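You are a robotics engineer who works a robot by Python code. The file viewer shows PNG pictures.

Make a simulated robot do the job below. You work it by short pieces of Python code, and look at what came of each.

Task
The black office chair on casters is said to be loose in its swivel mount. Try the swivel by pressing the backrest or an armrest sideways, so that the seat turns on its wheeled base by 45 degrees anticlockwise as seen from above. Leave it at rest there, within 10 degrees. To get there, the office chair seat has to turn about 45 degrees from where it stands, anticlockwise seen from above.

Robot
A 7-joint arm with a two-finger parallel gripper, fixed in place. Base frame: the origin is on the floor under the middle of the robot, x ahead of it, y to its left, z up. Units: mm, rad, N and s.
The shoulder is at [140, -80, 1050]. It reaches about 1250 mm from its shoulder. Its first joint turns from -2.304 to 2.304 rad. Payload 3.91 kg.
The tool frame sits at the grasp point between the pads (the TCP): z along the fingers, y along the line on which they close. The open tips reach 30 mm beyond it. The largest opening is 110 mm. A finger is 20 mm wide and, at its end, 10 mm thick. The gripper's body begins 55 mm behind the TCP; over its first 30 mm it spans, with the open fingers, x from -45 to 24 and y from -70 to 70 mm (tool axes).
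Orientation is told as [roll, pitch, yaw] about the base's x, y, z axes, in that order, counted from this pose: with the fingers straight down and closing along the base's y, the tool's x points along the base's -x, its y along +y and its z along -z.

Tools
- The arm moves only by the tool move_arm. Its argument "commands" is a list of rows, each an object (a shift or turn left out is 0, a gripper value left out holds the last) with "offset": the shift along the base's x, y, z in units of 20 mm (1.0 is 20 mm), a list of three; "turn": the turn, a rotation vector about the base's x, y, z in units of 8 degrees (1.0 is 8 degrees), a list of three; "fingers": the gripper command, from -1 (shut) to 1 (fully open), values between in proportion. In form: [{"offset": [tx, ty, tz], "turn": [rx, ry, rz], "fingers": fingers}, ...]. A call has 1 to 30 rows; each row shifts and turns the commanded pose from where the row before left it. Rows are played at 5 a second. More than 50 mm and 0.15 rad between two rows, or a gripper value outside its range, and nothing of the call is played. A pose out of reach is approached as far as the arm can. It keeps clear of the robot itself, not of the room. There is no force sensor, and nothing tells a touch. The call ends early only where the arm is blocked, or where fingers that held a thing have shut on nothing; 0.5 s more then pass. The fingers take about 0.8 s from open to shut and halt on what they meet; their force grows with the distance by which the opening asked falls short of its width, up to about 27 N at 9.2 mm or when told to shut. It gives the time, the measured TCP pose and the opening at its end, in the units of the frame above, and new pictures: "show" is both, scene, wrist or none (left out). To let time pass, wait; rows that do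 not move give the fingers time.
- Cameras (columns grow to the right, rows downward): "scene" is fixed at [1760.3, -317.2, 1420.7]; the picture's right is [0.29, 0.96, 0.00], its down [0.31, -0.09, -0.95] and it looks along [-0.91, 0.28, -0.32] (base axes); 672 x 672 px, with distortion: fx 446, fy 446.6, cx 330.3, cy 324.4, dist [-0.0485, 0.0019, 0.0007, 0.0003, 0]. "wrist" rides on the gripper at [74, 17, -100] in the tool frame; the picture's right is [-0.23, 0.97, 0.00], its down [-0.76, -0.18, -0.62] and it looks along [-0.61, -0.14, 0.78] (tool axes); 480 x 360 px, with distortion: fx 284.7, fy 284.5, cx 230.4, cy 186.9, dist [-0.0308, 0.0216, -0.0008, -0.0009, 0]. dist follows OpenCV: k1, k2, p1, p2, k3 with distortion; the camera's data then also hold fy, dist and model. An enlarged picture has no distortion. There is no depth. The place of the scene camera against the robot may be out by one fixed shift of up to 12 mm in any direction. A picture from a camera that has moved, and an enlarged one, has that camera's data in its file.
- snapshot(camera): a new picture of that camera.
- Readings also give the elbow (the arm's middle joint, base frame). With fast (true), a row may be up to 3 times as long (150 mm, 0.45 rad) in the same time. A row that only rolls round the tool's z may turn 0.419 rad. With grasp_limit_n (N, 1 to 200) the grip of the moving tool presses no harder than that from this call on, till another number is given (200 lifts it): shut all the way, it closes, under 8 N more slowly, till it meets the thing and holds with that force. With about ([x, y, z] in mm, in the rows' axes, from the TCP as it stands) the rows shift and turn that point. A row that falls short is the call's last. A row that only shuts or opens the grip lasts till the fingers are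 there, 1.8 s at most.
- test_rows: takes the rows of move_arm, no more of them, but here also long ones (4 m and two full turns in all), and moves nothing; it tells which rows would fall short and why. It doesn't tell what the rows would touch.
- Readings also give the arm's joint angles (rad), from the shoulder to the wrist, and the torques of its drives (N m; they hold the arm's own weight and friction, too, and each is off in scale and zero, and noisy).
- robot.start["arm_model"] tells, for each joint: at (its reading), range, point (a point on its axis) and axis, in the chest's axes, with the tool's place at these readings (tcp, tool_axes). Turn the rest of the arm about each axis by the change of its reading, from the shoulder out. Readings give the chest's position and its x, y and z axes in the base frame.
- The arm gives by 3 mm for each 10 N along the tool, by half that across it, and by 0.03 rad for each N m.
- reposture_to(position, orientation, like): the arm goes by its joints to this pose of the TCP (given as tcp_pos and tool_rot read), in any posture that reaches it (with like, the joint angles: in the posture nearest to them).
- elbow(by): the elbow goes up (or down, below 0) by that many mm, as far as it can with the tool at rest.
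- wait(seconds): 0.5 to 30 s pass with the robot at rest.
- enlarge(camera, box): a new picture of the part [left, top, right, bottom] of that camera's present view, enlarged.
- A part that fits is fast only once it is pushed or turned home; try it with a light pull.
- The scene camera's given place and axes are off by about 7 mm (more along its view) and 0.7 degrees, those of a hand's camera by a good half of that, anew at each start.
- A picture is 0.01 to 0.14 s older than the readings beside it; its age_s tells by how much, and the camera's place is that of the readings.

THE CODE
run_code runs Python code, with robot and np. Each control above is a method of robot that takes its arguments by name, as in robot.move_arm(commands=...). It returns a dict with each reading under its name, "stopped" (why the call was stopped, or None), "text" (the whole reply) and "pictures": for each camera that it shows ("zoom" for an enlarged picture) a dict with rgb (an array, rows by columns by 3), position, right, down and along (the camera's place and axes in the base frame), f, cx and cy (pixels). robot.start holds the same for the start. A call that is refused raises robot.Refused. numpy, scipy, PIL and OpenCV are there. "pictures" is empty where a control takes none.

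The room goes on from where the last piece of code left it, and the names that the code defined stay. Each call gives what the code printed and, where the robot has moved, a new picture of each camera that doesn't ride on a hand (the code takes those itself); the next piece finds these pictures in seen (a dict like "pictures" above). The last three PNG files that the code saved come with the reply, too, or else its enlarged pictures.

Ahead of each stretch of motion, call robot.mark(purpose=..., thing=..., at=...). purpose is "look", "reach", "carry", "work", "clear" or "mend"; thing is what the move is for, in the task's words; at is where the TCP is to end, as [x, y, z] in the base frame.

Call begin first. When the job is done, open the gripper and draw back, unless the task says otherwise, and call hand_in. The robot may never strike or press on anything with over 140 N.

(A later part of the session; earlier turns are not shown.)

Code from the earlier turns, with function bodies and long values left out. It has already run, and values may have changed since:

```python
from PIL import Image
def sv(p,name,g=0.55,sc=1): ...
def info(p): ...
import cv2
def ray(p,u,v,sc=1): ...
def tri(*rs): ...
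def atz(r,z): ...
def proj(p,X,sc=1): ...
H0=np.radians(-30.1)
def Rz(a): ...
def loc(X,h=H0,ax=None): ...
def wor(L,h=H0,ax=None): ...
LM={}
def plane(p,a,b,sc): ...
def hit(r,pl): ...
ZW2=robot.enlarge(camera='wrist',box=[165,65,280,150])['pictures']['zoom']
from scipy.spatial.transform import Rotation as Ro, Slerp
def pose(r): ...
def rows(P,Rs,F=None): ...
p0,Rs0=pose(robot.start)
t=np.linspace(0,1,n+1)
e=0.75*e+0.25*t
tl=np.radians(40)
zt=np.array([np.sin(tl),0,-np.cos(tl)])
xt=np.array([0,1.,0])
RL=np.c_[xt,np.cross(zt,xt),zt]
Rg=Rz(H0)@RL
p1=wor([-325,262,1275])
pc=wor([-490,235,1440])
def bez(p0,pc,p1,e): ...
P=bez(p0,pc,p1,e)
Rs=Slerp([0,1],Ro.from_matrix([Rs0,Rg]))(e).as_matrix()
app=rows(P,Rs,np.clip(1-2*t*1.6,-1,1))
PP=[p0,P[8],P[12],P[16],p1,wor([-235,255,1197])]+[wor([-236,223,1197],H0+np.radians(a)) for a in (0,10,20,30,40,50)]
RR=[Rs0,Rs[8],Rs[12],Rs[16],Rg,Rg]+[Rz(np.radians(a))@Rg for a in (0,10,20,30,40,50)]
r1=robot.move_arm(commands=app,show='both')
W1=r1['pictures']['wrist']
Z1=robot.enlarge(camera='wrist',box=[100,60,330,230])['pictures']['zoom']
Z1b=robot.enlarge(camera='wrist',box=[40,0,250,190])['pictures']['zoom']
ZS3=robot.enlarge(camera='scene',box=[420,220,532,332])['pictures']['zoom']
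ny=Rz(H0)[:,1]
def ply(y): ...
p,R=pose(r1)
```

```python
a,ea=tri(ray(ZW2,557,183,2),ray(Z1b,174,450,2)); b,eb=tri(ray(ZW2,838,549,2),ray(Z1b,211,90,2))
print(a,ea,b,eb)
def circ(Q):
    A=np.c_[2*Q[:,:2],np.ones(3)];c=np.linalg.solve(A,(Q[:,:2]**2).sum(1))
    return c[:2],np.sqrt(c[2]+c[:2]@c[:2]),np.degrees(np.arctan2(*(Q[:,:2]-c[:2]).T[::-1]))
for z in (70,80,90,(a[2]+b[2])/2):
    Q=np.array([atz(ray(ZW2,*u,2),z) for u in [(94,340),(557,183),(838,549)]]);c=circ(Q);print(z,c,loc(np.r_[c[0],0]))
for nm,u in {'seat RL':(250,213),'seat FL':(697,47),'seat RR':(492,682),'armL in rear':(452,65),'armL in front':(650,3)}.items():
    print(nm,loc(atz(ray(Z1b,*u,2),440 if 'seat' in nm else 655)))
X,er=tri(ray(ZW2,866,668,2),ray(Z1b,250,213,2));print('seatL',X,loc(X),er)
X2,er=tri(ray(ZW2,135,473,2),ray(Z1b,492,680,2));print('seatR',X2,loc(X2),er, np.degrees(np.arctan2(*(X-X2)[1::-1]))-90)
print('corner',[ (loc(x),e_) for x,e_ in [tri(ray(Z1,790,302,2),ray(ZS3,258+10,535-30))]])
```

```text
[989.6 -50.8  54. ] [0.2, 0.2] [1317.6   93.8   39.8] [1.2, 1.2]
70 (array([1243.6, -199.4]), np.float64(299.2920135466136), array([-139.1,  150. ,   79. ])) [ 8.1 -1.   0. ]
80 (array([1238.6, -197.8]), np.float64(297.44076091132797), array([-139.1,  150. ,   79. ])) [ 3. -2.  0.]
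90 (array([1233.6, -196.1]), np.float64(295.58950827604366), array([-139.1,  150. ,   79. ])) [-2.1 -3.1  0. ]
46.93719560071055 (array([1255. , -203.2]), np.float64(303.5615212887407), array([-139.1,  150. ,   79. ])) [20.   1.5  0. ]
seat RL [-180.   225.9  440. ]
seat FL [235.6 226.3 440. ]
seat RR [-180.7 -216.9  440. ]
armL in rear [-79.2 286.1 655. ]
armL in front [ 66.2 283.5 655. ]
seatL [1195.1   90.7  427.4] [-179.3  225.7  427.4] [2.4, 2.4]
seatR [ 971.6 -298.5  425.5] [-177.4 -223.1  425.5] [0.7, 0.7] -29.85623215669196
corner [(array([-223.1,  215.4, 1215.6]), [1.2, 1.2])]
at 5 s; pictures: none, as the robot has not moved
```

```python
AX2=wor([12,0,0])[:2]
def arc(deg):
    a=np.radians(deg)
    return wor([-235-12-8*max(deg,0)/45,225,1197],H0+a,AX2), Rz(a)@Rg
p,R=pose(r1)
pe,Re=arc(-2.0)
t=np.linspace(0,1,11);e=t*t*(3-2*t);e=0.85*e+0.15*t
P=bez(p,wor([-232,268,1197]),pe,e);Rs=Slerp([0,1],Ro.from_matrix([R,Re]))(e).as_matrix()
print(loc(P))
ra=rows(P,Rs)
st=np.array([.5,.5,.5,.5,.5,.55,.65,.8,.9,1,1,1,1,1,1,1,1,1,.9,.8,.7,.55,.4,.25])
ang=-2+np.r_[0,np.cumsum(st)];print(ang[-1])
A=[arc(a) for a in ang]
rb=rows([a[0] for a in A],[a[1] for a in A])
tx=robot.test_rows(commands=(ra+rb)[:30])['text'];print(tx)
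if 'every row' in tx:
    r2=robot.move_arm(commands=ra);print(r2['text'])
    if r2['stopped'] is None:
        robot.mark(purpose='work',thing='backrest of the office chair',at=arc(45)[0].round().tolist())
        r3=robot.move_arm(commands=rb,show='both');print(r3['text'],arc(ang[-1])[0])
        W3=r3['pictures']['wrist'];sv(W3,'w3.png',0.55,2)
```

```text
[[-323.8  261.6 1275.1]
 [-319.8  261.9 1271.7]
 [-311.5  262.3 1264.7]
 [-300.2  262.6 1255.1]
 [-286.6  262.4 1243.7]
 [-272.   261.3 1231.5]
 [-257.4  258.8 1219.5]
 [-244.1  254.2 1208.9]
 [-233.7  247.  1201. ]
 [-228.3  238.5 1197.5]
 [-227.   233.5 1197. ]]
16.0
every row is in reach
time_s: 8.1
tcp_pos: [1156.7, 121.5, 1197.6]
tool_rot: [0.699, 0.0, -2.134]
finger_gap: 0.0
joint angles: [-0.374, 0.881, -0.208, 0.801, -0.407, 1.014, 2.548]
joint torques: [0.55, -60.04, -2.03, -17.24, -0.84, -0.34, 0.05]
elbow: [556.5, 73.2, 1358.9]
joints allow a turn about the tool's z of: [0.524, -5.76]
chest position: [140.6, 0.5, 1049.4]
chest axes: [[1.0, -0.0002, -0.0001], [0.0002, 1.0, 0.0], [0.0001, 0.0, 1.0]]
time_s: 13.2
tcp_pos: [1059.3, 80.1, 1197.7]
tool_rot: [0.707, -0.001, -1.819]
finger_gap: 0.0
joint angles: [-0.304, 0.571, -0.101, 1.349, -0.442, 0.63, 2.337]
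joint torques: [1.73, -49.19, -1.36, -17.23, -0.67, -0.46, 0.09]
elbow: [453.1, 13.7, 1479.3]
joints allow a turn about the tool's z of: [1.571, -5.76]
chest position: [140.6, 0.5, 1049.4]
chest axes: [[1.0, -0.0002, -0.0001], [0.0002, 1.0, 0.0], [0.0001, 0.0, 1.0]] [1059.9   78.6 1197. ]
at 13 s; pictures: scene, w3.png
```

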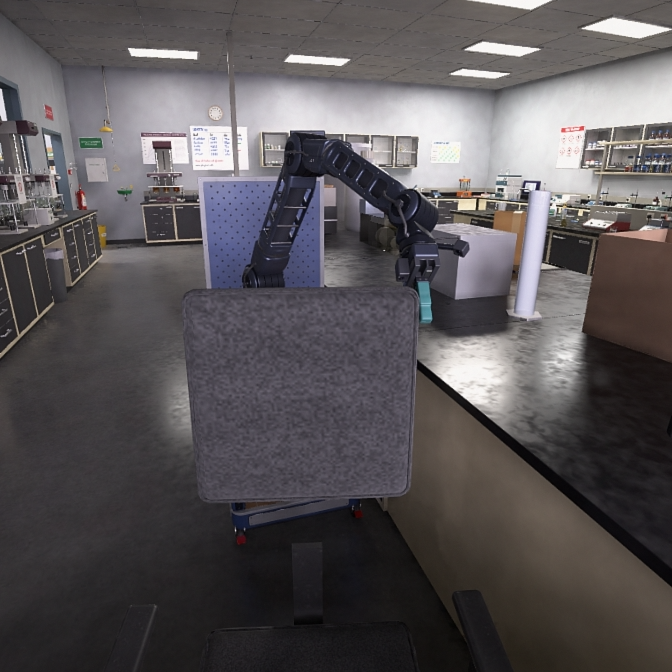

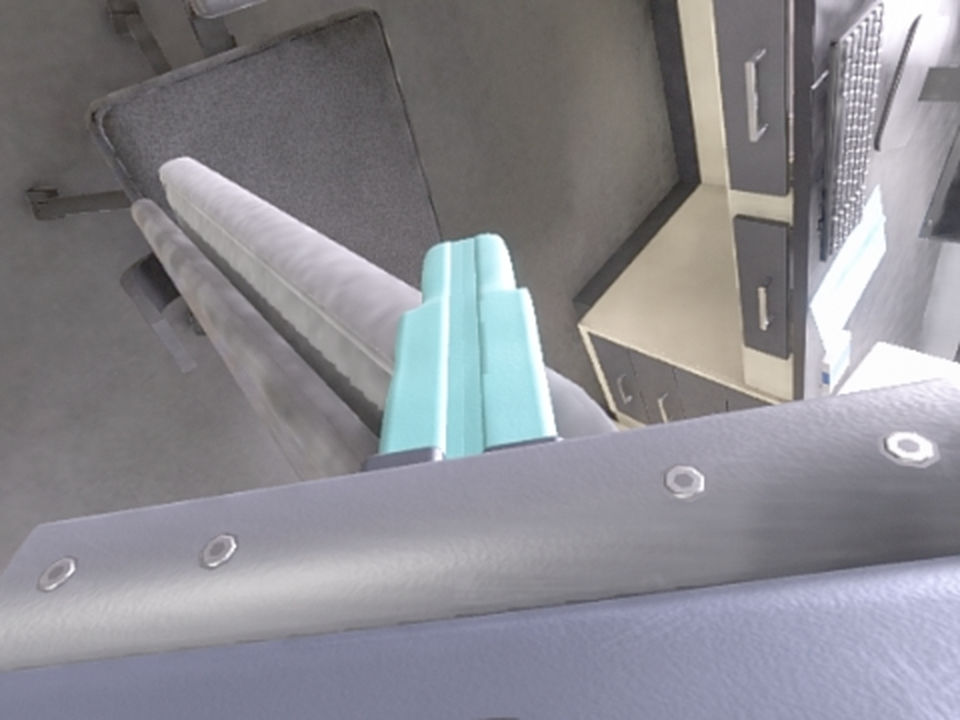

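```python
Z3=robot.enlarge(camera='wrist',box=[0,0,230,190])['pictures']['zoom']; sv(Z3,'z3.png',0.5,2)
ZS4=robot.enlarge(camera='scene',box=[80,500,540,672])['pictures']['zoom']
from PIL import ImageDraw
WM={k:wor(v) for k,v in LM.items()}
def turned(X,deg): return (np.array(X)-np.r_[AX2,0])@Rz(np.radians(deg)).T+np.r_[AX2,0]
def over(p,name,pts,g=0.5,sc=2):
    sv(p,name,g,sc);I=Image.open(name);d=ImageDraw.Draw(I)
    for X,c in pts:
        for u,v in proj(p,np.array(X),sc): d.ellipse([u-4,v-4,u+4,v+4],outline=c)
    I.save(name)
LEG=np.array([[989.6,-50.8,54],[1317.6,93.8,39.8]])
SE=np.array([wor(x) for x in [[-180,225.9,440],[235.6,226.3,440],[-180.7,-216.9,440],[-79.2,286.1,655]]])
over(ZS4,'zs4.png',[(turned(list(WM.values()),16),'red')])
over(Z3,'z3.png',[(LEG,'yellow'),(turned(SE,16),'red')])
```

```text
at 13 s; pictures: zs4.png, z3.png
```

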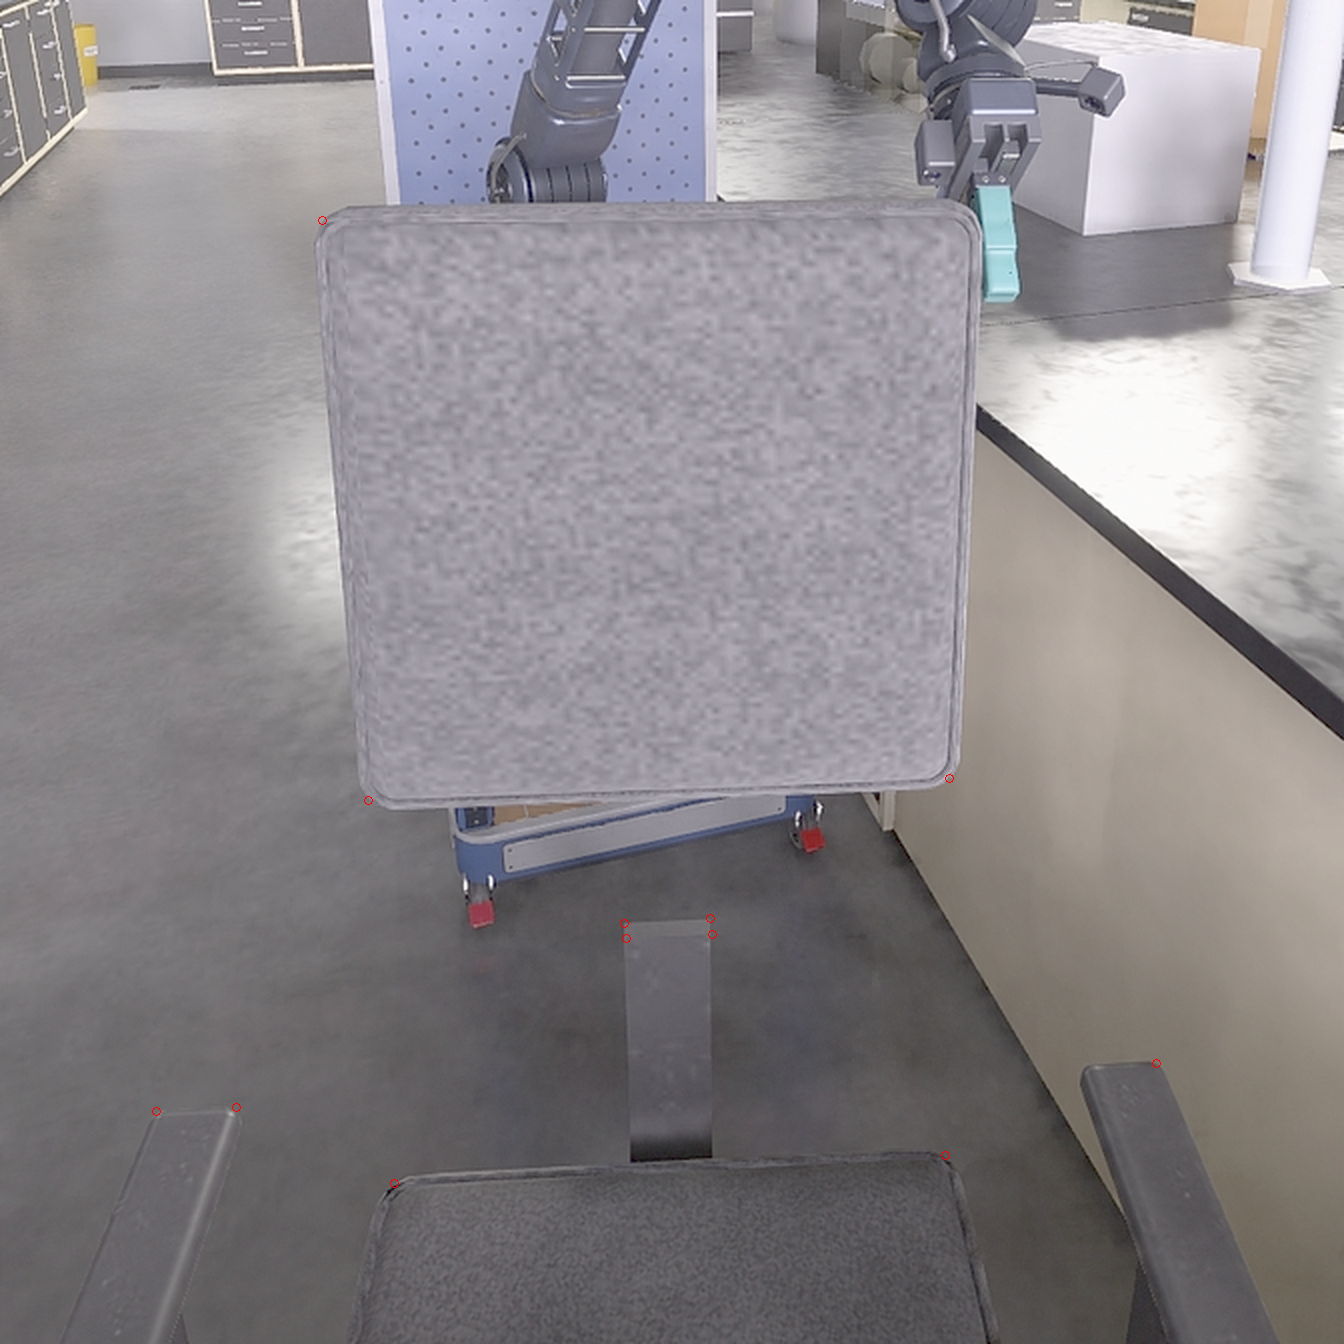

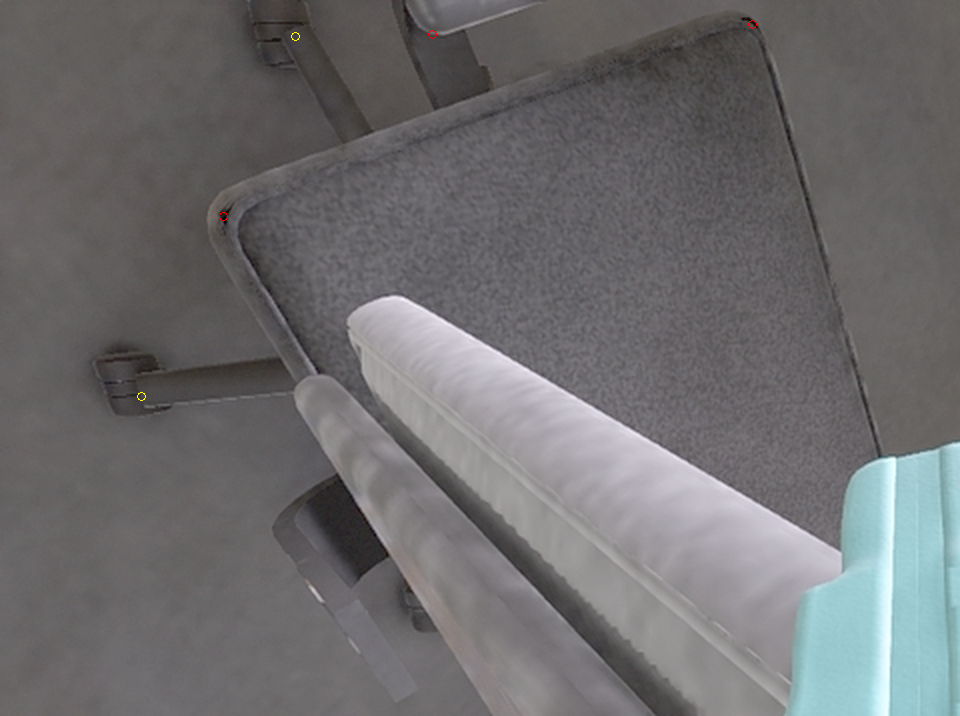

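```python
st=np.array([.3,.55,.8,1]+[1.15]*18+[1.1,1,.9,.75,.6,.45,.3,.15]);st*=29/st.sum()
ang=16+np.r_[0,np.cumsum(st)]
A=[arc(a) for a in ang]
rc=rows([a[0] for a in A],[a[1] for a in A])
tx=robot.test_rows(commands=rc)['text'];print(tx,len(rc))
if 'every row' in tx:
    robot.mark(purpose='work',thing='backrest of the office chair',at=arc(45)[0].round().tolist())
    r4=robot.move_arm(commands=rc,show='both');print(r4['text'],arc(ang[-1])[0])
    W4=r4['pictures']['wrist']
    ZS5=robot.enlarge(camera='scene',box=[80,500,540,672])['pictures']['zoom']
    over(ZS5,'zs5.png',[(turned(list(WM.values()),45),'red')])
    LEG3=np.vstack([LEG,atz(ray(ZW2,94,340,2),50)])
    over(W4,'w4.png',[(LEG3,'yellow'),(turned(SE,45),'red')])
```

```text
every row is in reach 30
time_s: 19.6
tcp_pos: [942.7, -48.8, 1198.4]
tool_rot: [0.704, -0.001, -1.312]
finger_gap: 0.0
joint angles: [0.415, 0.354, 0.518, 1.742, -0.042, 0.398, 1.358]
joint torques: [1.42, -34.51, 2.85, -16.68, -0.22, -0.71, 0.09]
elbow: [354.9, -151.5, 1546.0]
joints allow a turn about the tool's z of: [2.443, -5.236]
chest position: [140.5, 0.4, 1049.4]
chest axes: [[1.0, -0.0002, 0.0], [0.0002, 1.0, 0.0], [0.0, 0.0, 1.0]] [ 943.1  -48.7 1197. ]
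at 20 s; pictures: scene, zs5.png, w4.png
```

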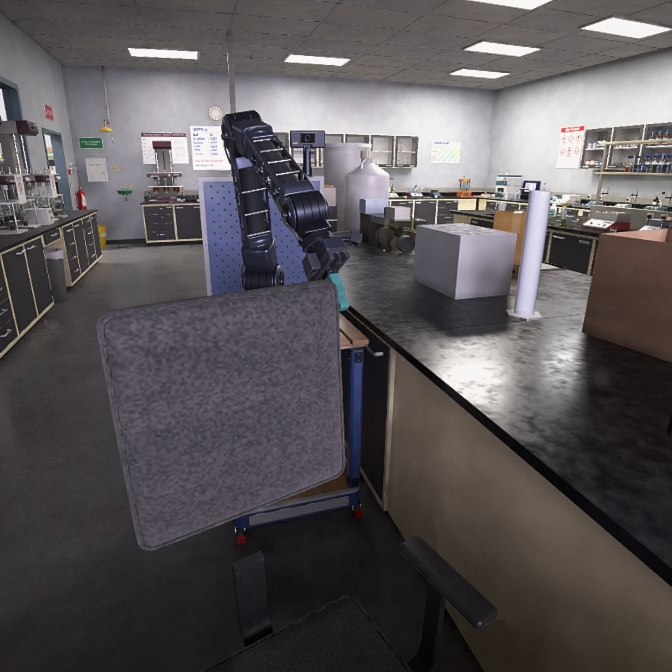

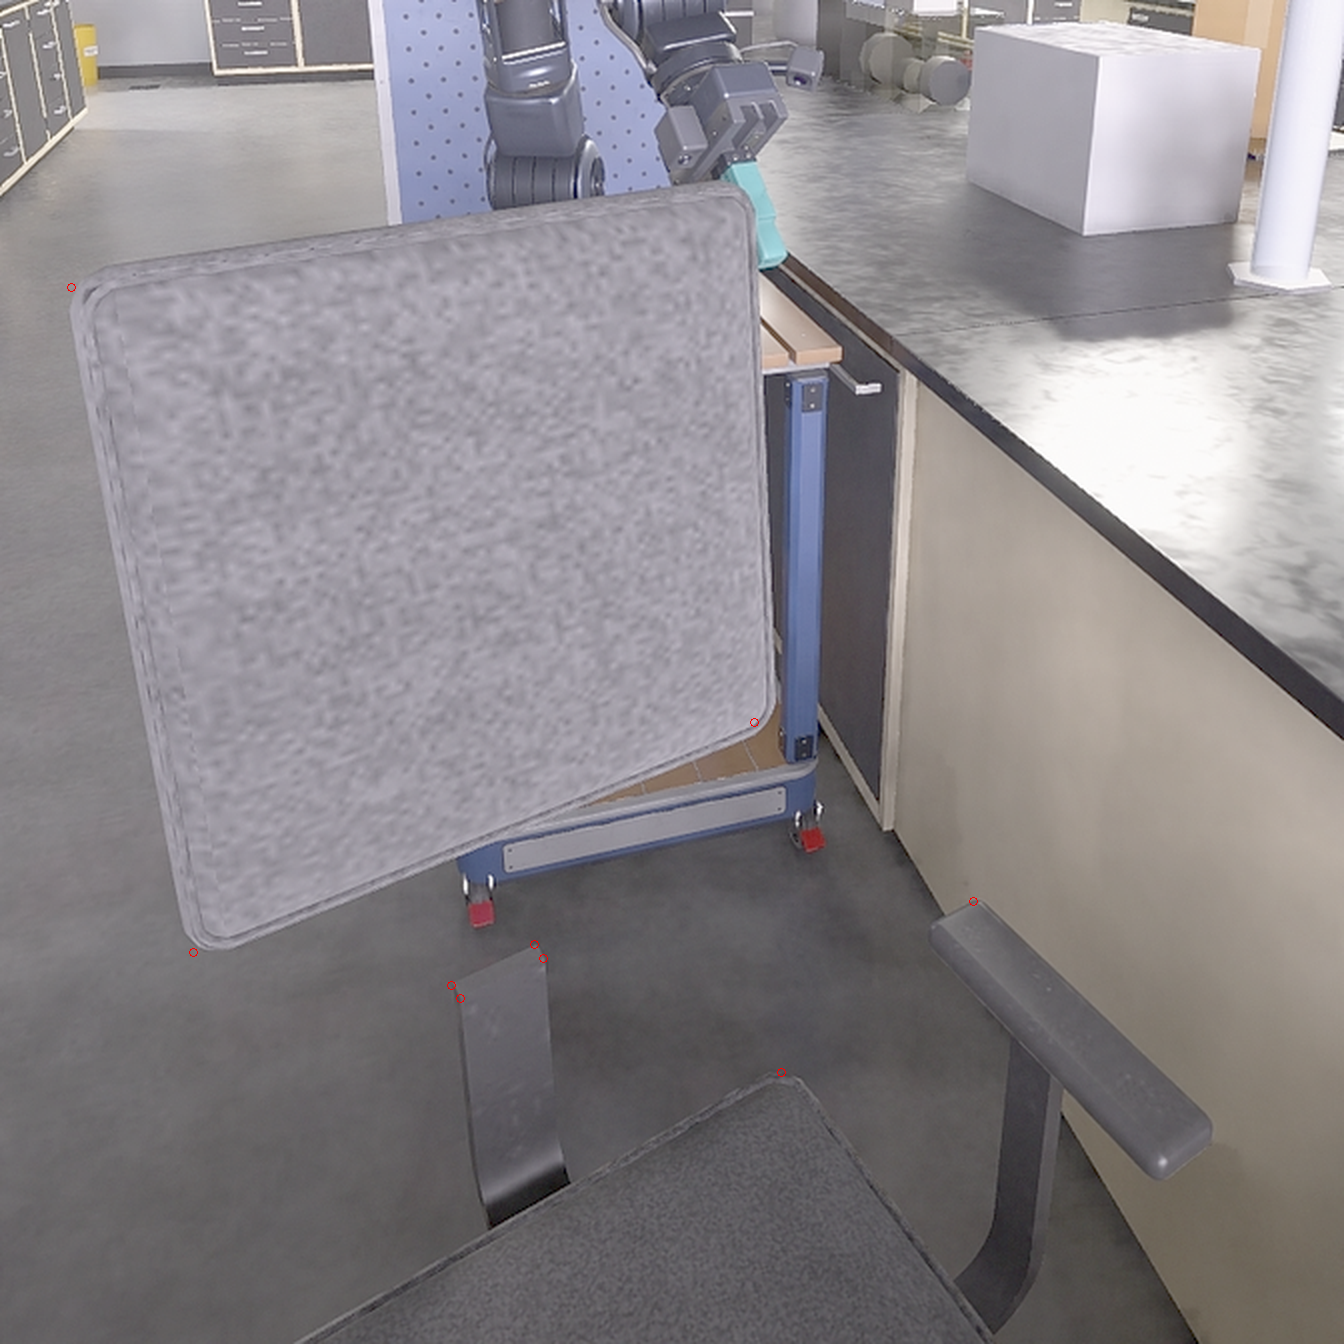

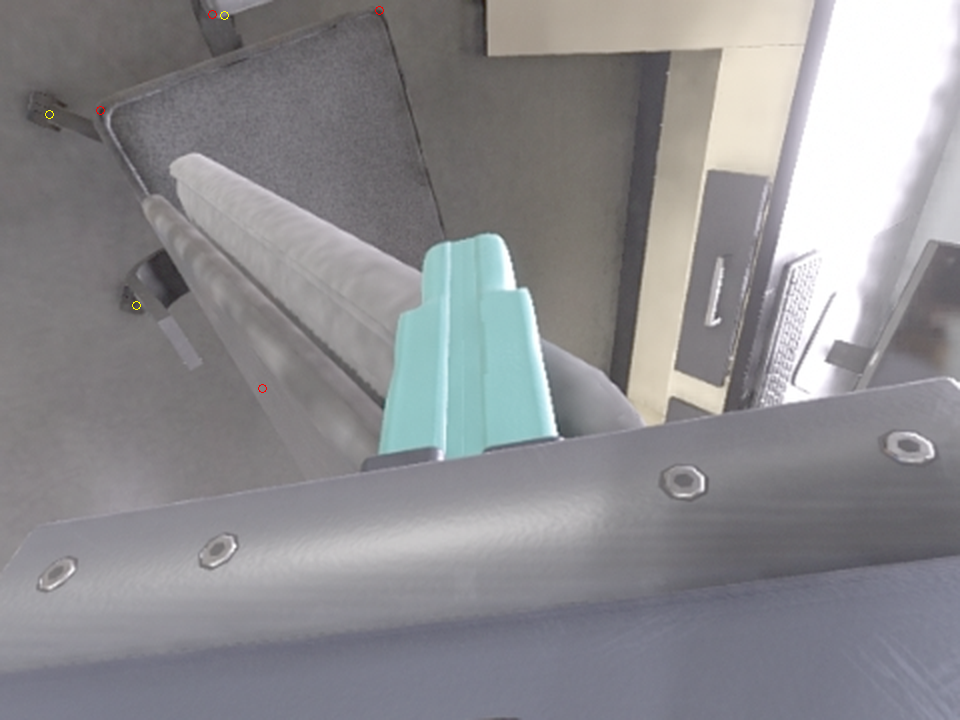

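```python
p,R=pose(r4);H1=H0+np.radians(45)
pc=p+Rz(H1)@[-5,65,10];pe=p+Rz(H1)@[-140,95,140]
t=np.linspace(0,1,11);e=t*t*(3-2*t)
P=bez(p,pc,pe,e)
rd=rows(P,[R]*11,np.clip(-1+(t-0.3)*4,-1,1))
tx=robot.test_rows(commands=rd)['text'];print(tx)
if 'every row' in tx:
    robot.mark(purpose='clear',thing='backrest of the office chair',at=pe.round().tolist())
    r5=robot.move_arm(commands=rd,show='both');print(r5['text'])
    robot.wait(seconds=1.5)
    W5=robot.snapshot(camera='wrist')['pictures']['wrist']
    ZS6=robot.enlarge(camera='scene',box=[80,500,540,672])['pictures']['zoom']
    over(ZS6,'zs6.png',[(turned(list(WM.values()),45),'red')])
    over(W5,'w5.png',[(LEG3,'yellow'),(turned(SE,45),'red')])
    g=lambda p:cv2.cvtColor(p['rgb'],cv2.COLOR_RGB2GRAY)[150:350,100:350].astype(np.float32)
    print('backrest shift since release, px',cv2.phaseCorrelate(g(ZS5),g(ZS6)))
```

```text
every row is in reach
time_s: 22.0
tcp_pos: [783.2, 7.4, 1335.7]
tool_rot: [0.704, 0.001, -1.314]
finger_gap: 110.0
joint angles: [0.447, -0.04, 0.532, 1.894, 0.229, 0.595, 1.264]
joint torques: [0.43, -17.72, -0.36, -17.57, -0.02, -0.6, 0.08]
elbow: [163.3, -66.9, 1592.6]
joints allow a turn about the tool's z of: [1.745, -4.189]
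chest position: [140.5, 0.4, 1049.4]
chest axes: [[1.0, -0.0002, 0.0], [0.0002, 1.0, 0.0], [0.0, 0.0, 1.0]]
backrest shift since release, px ((-0.002536041249456389, -0.02774245366127559), 1.0541855736541748)
at 24 s; pictures: scene, zs6.png, w5.png
```

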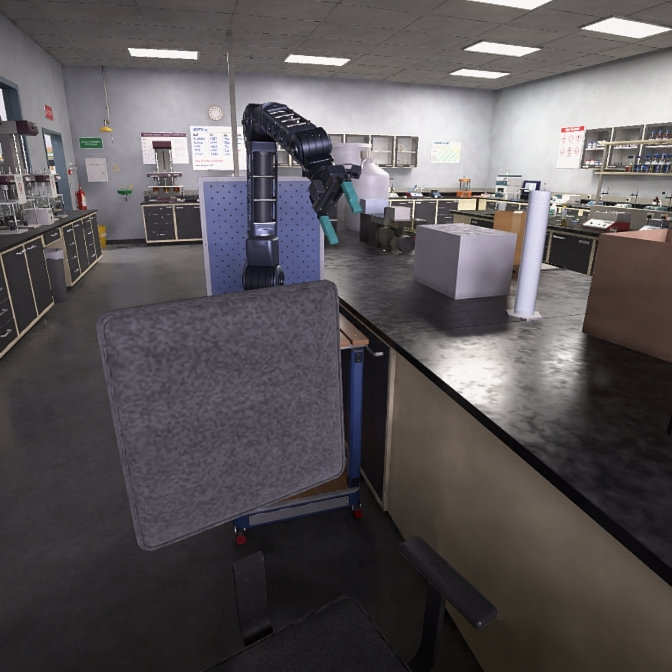

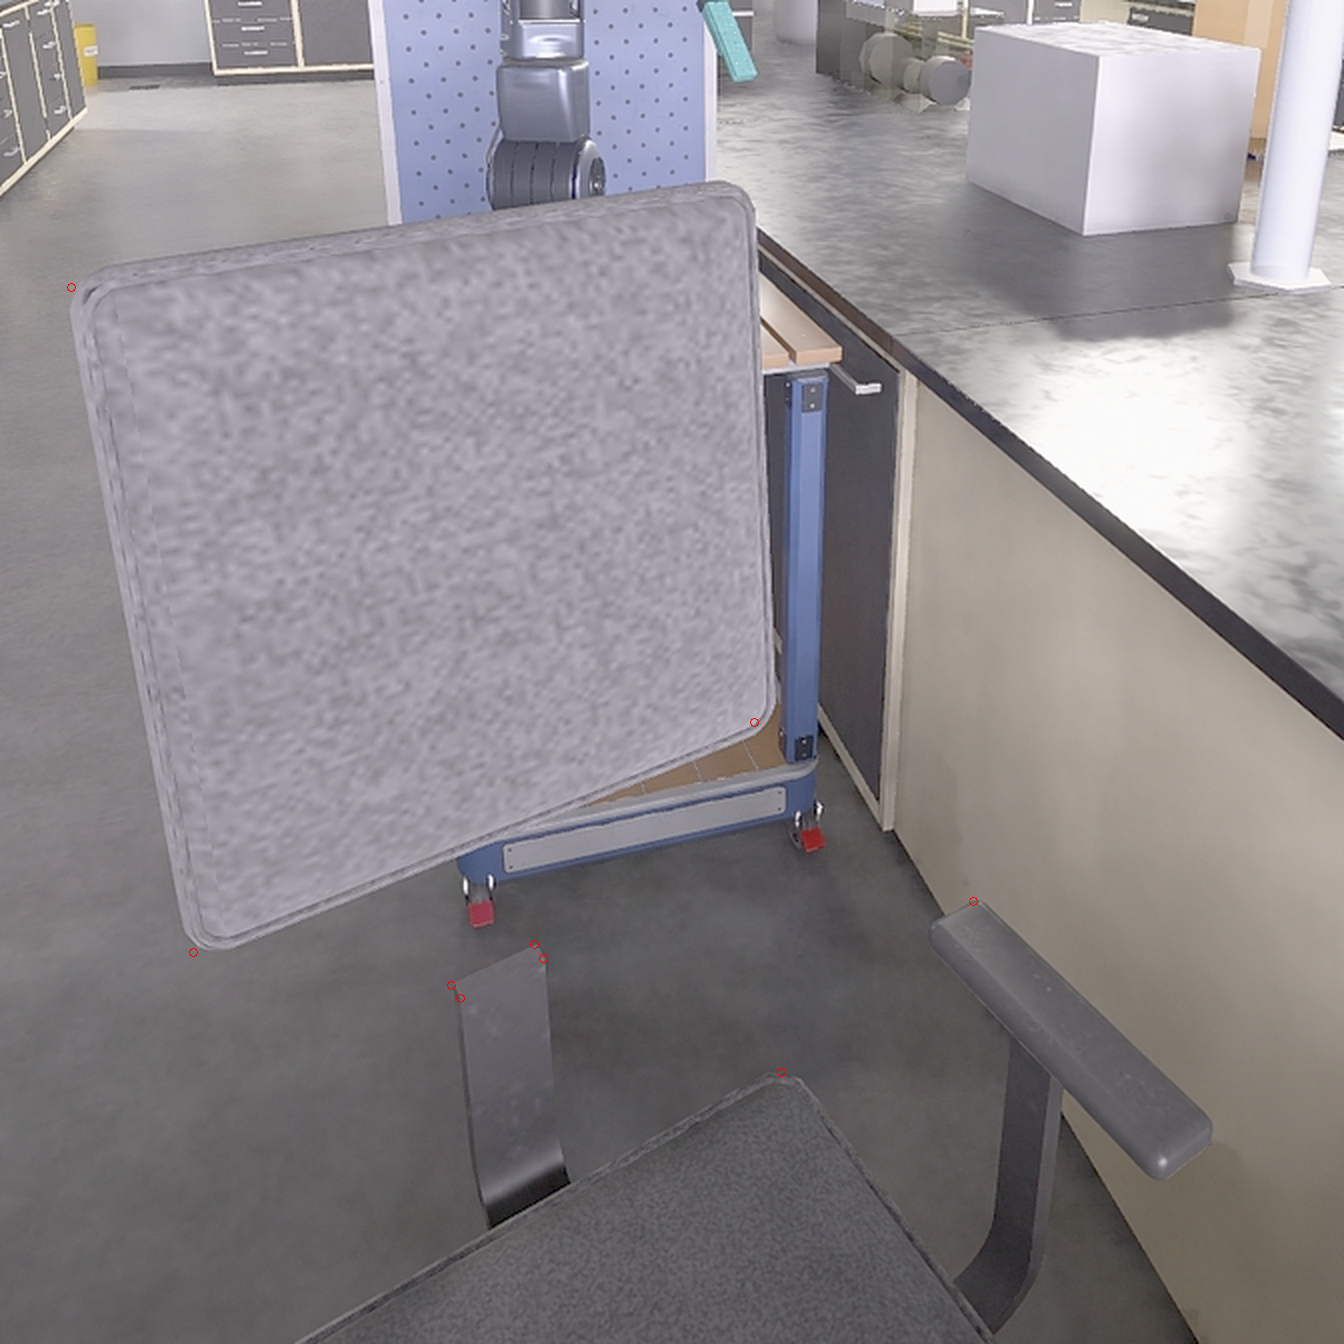

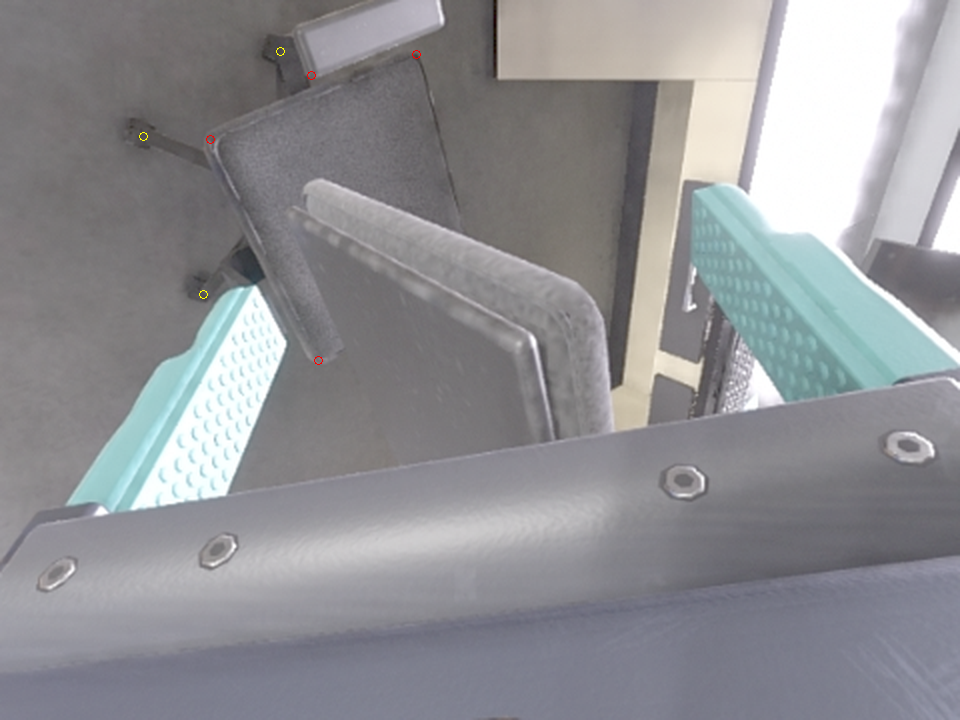

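Request:
hand_in()

```text
Handed in.
```

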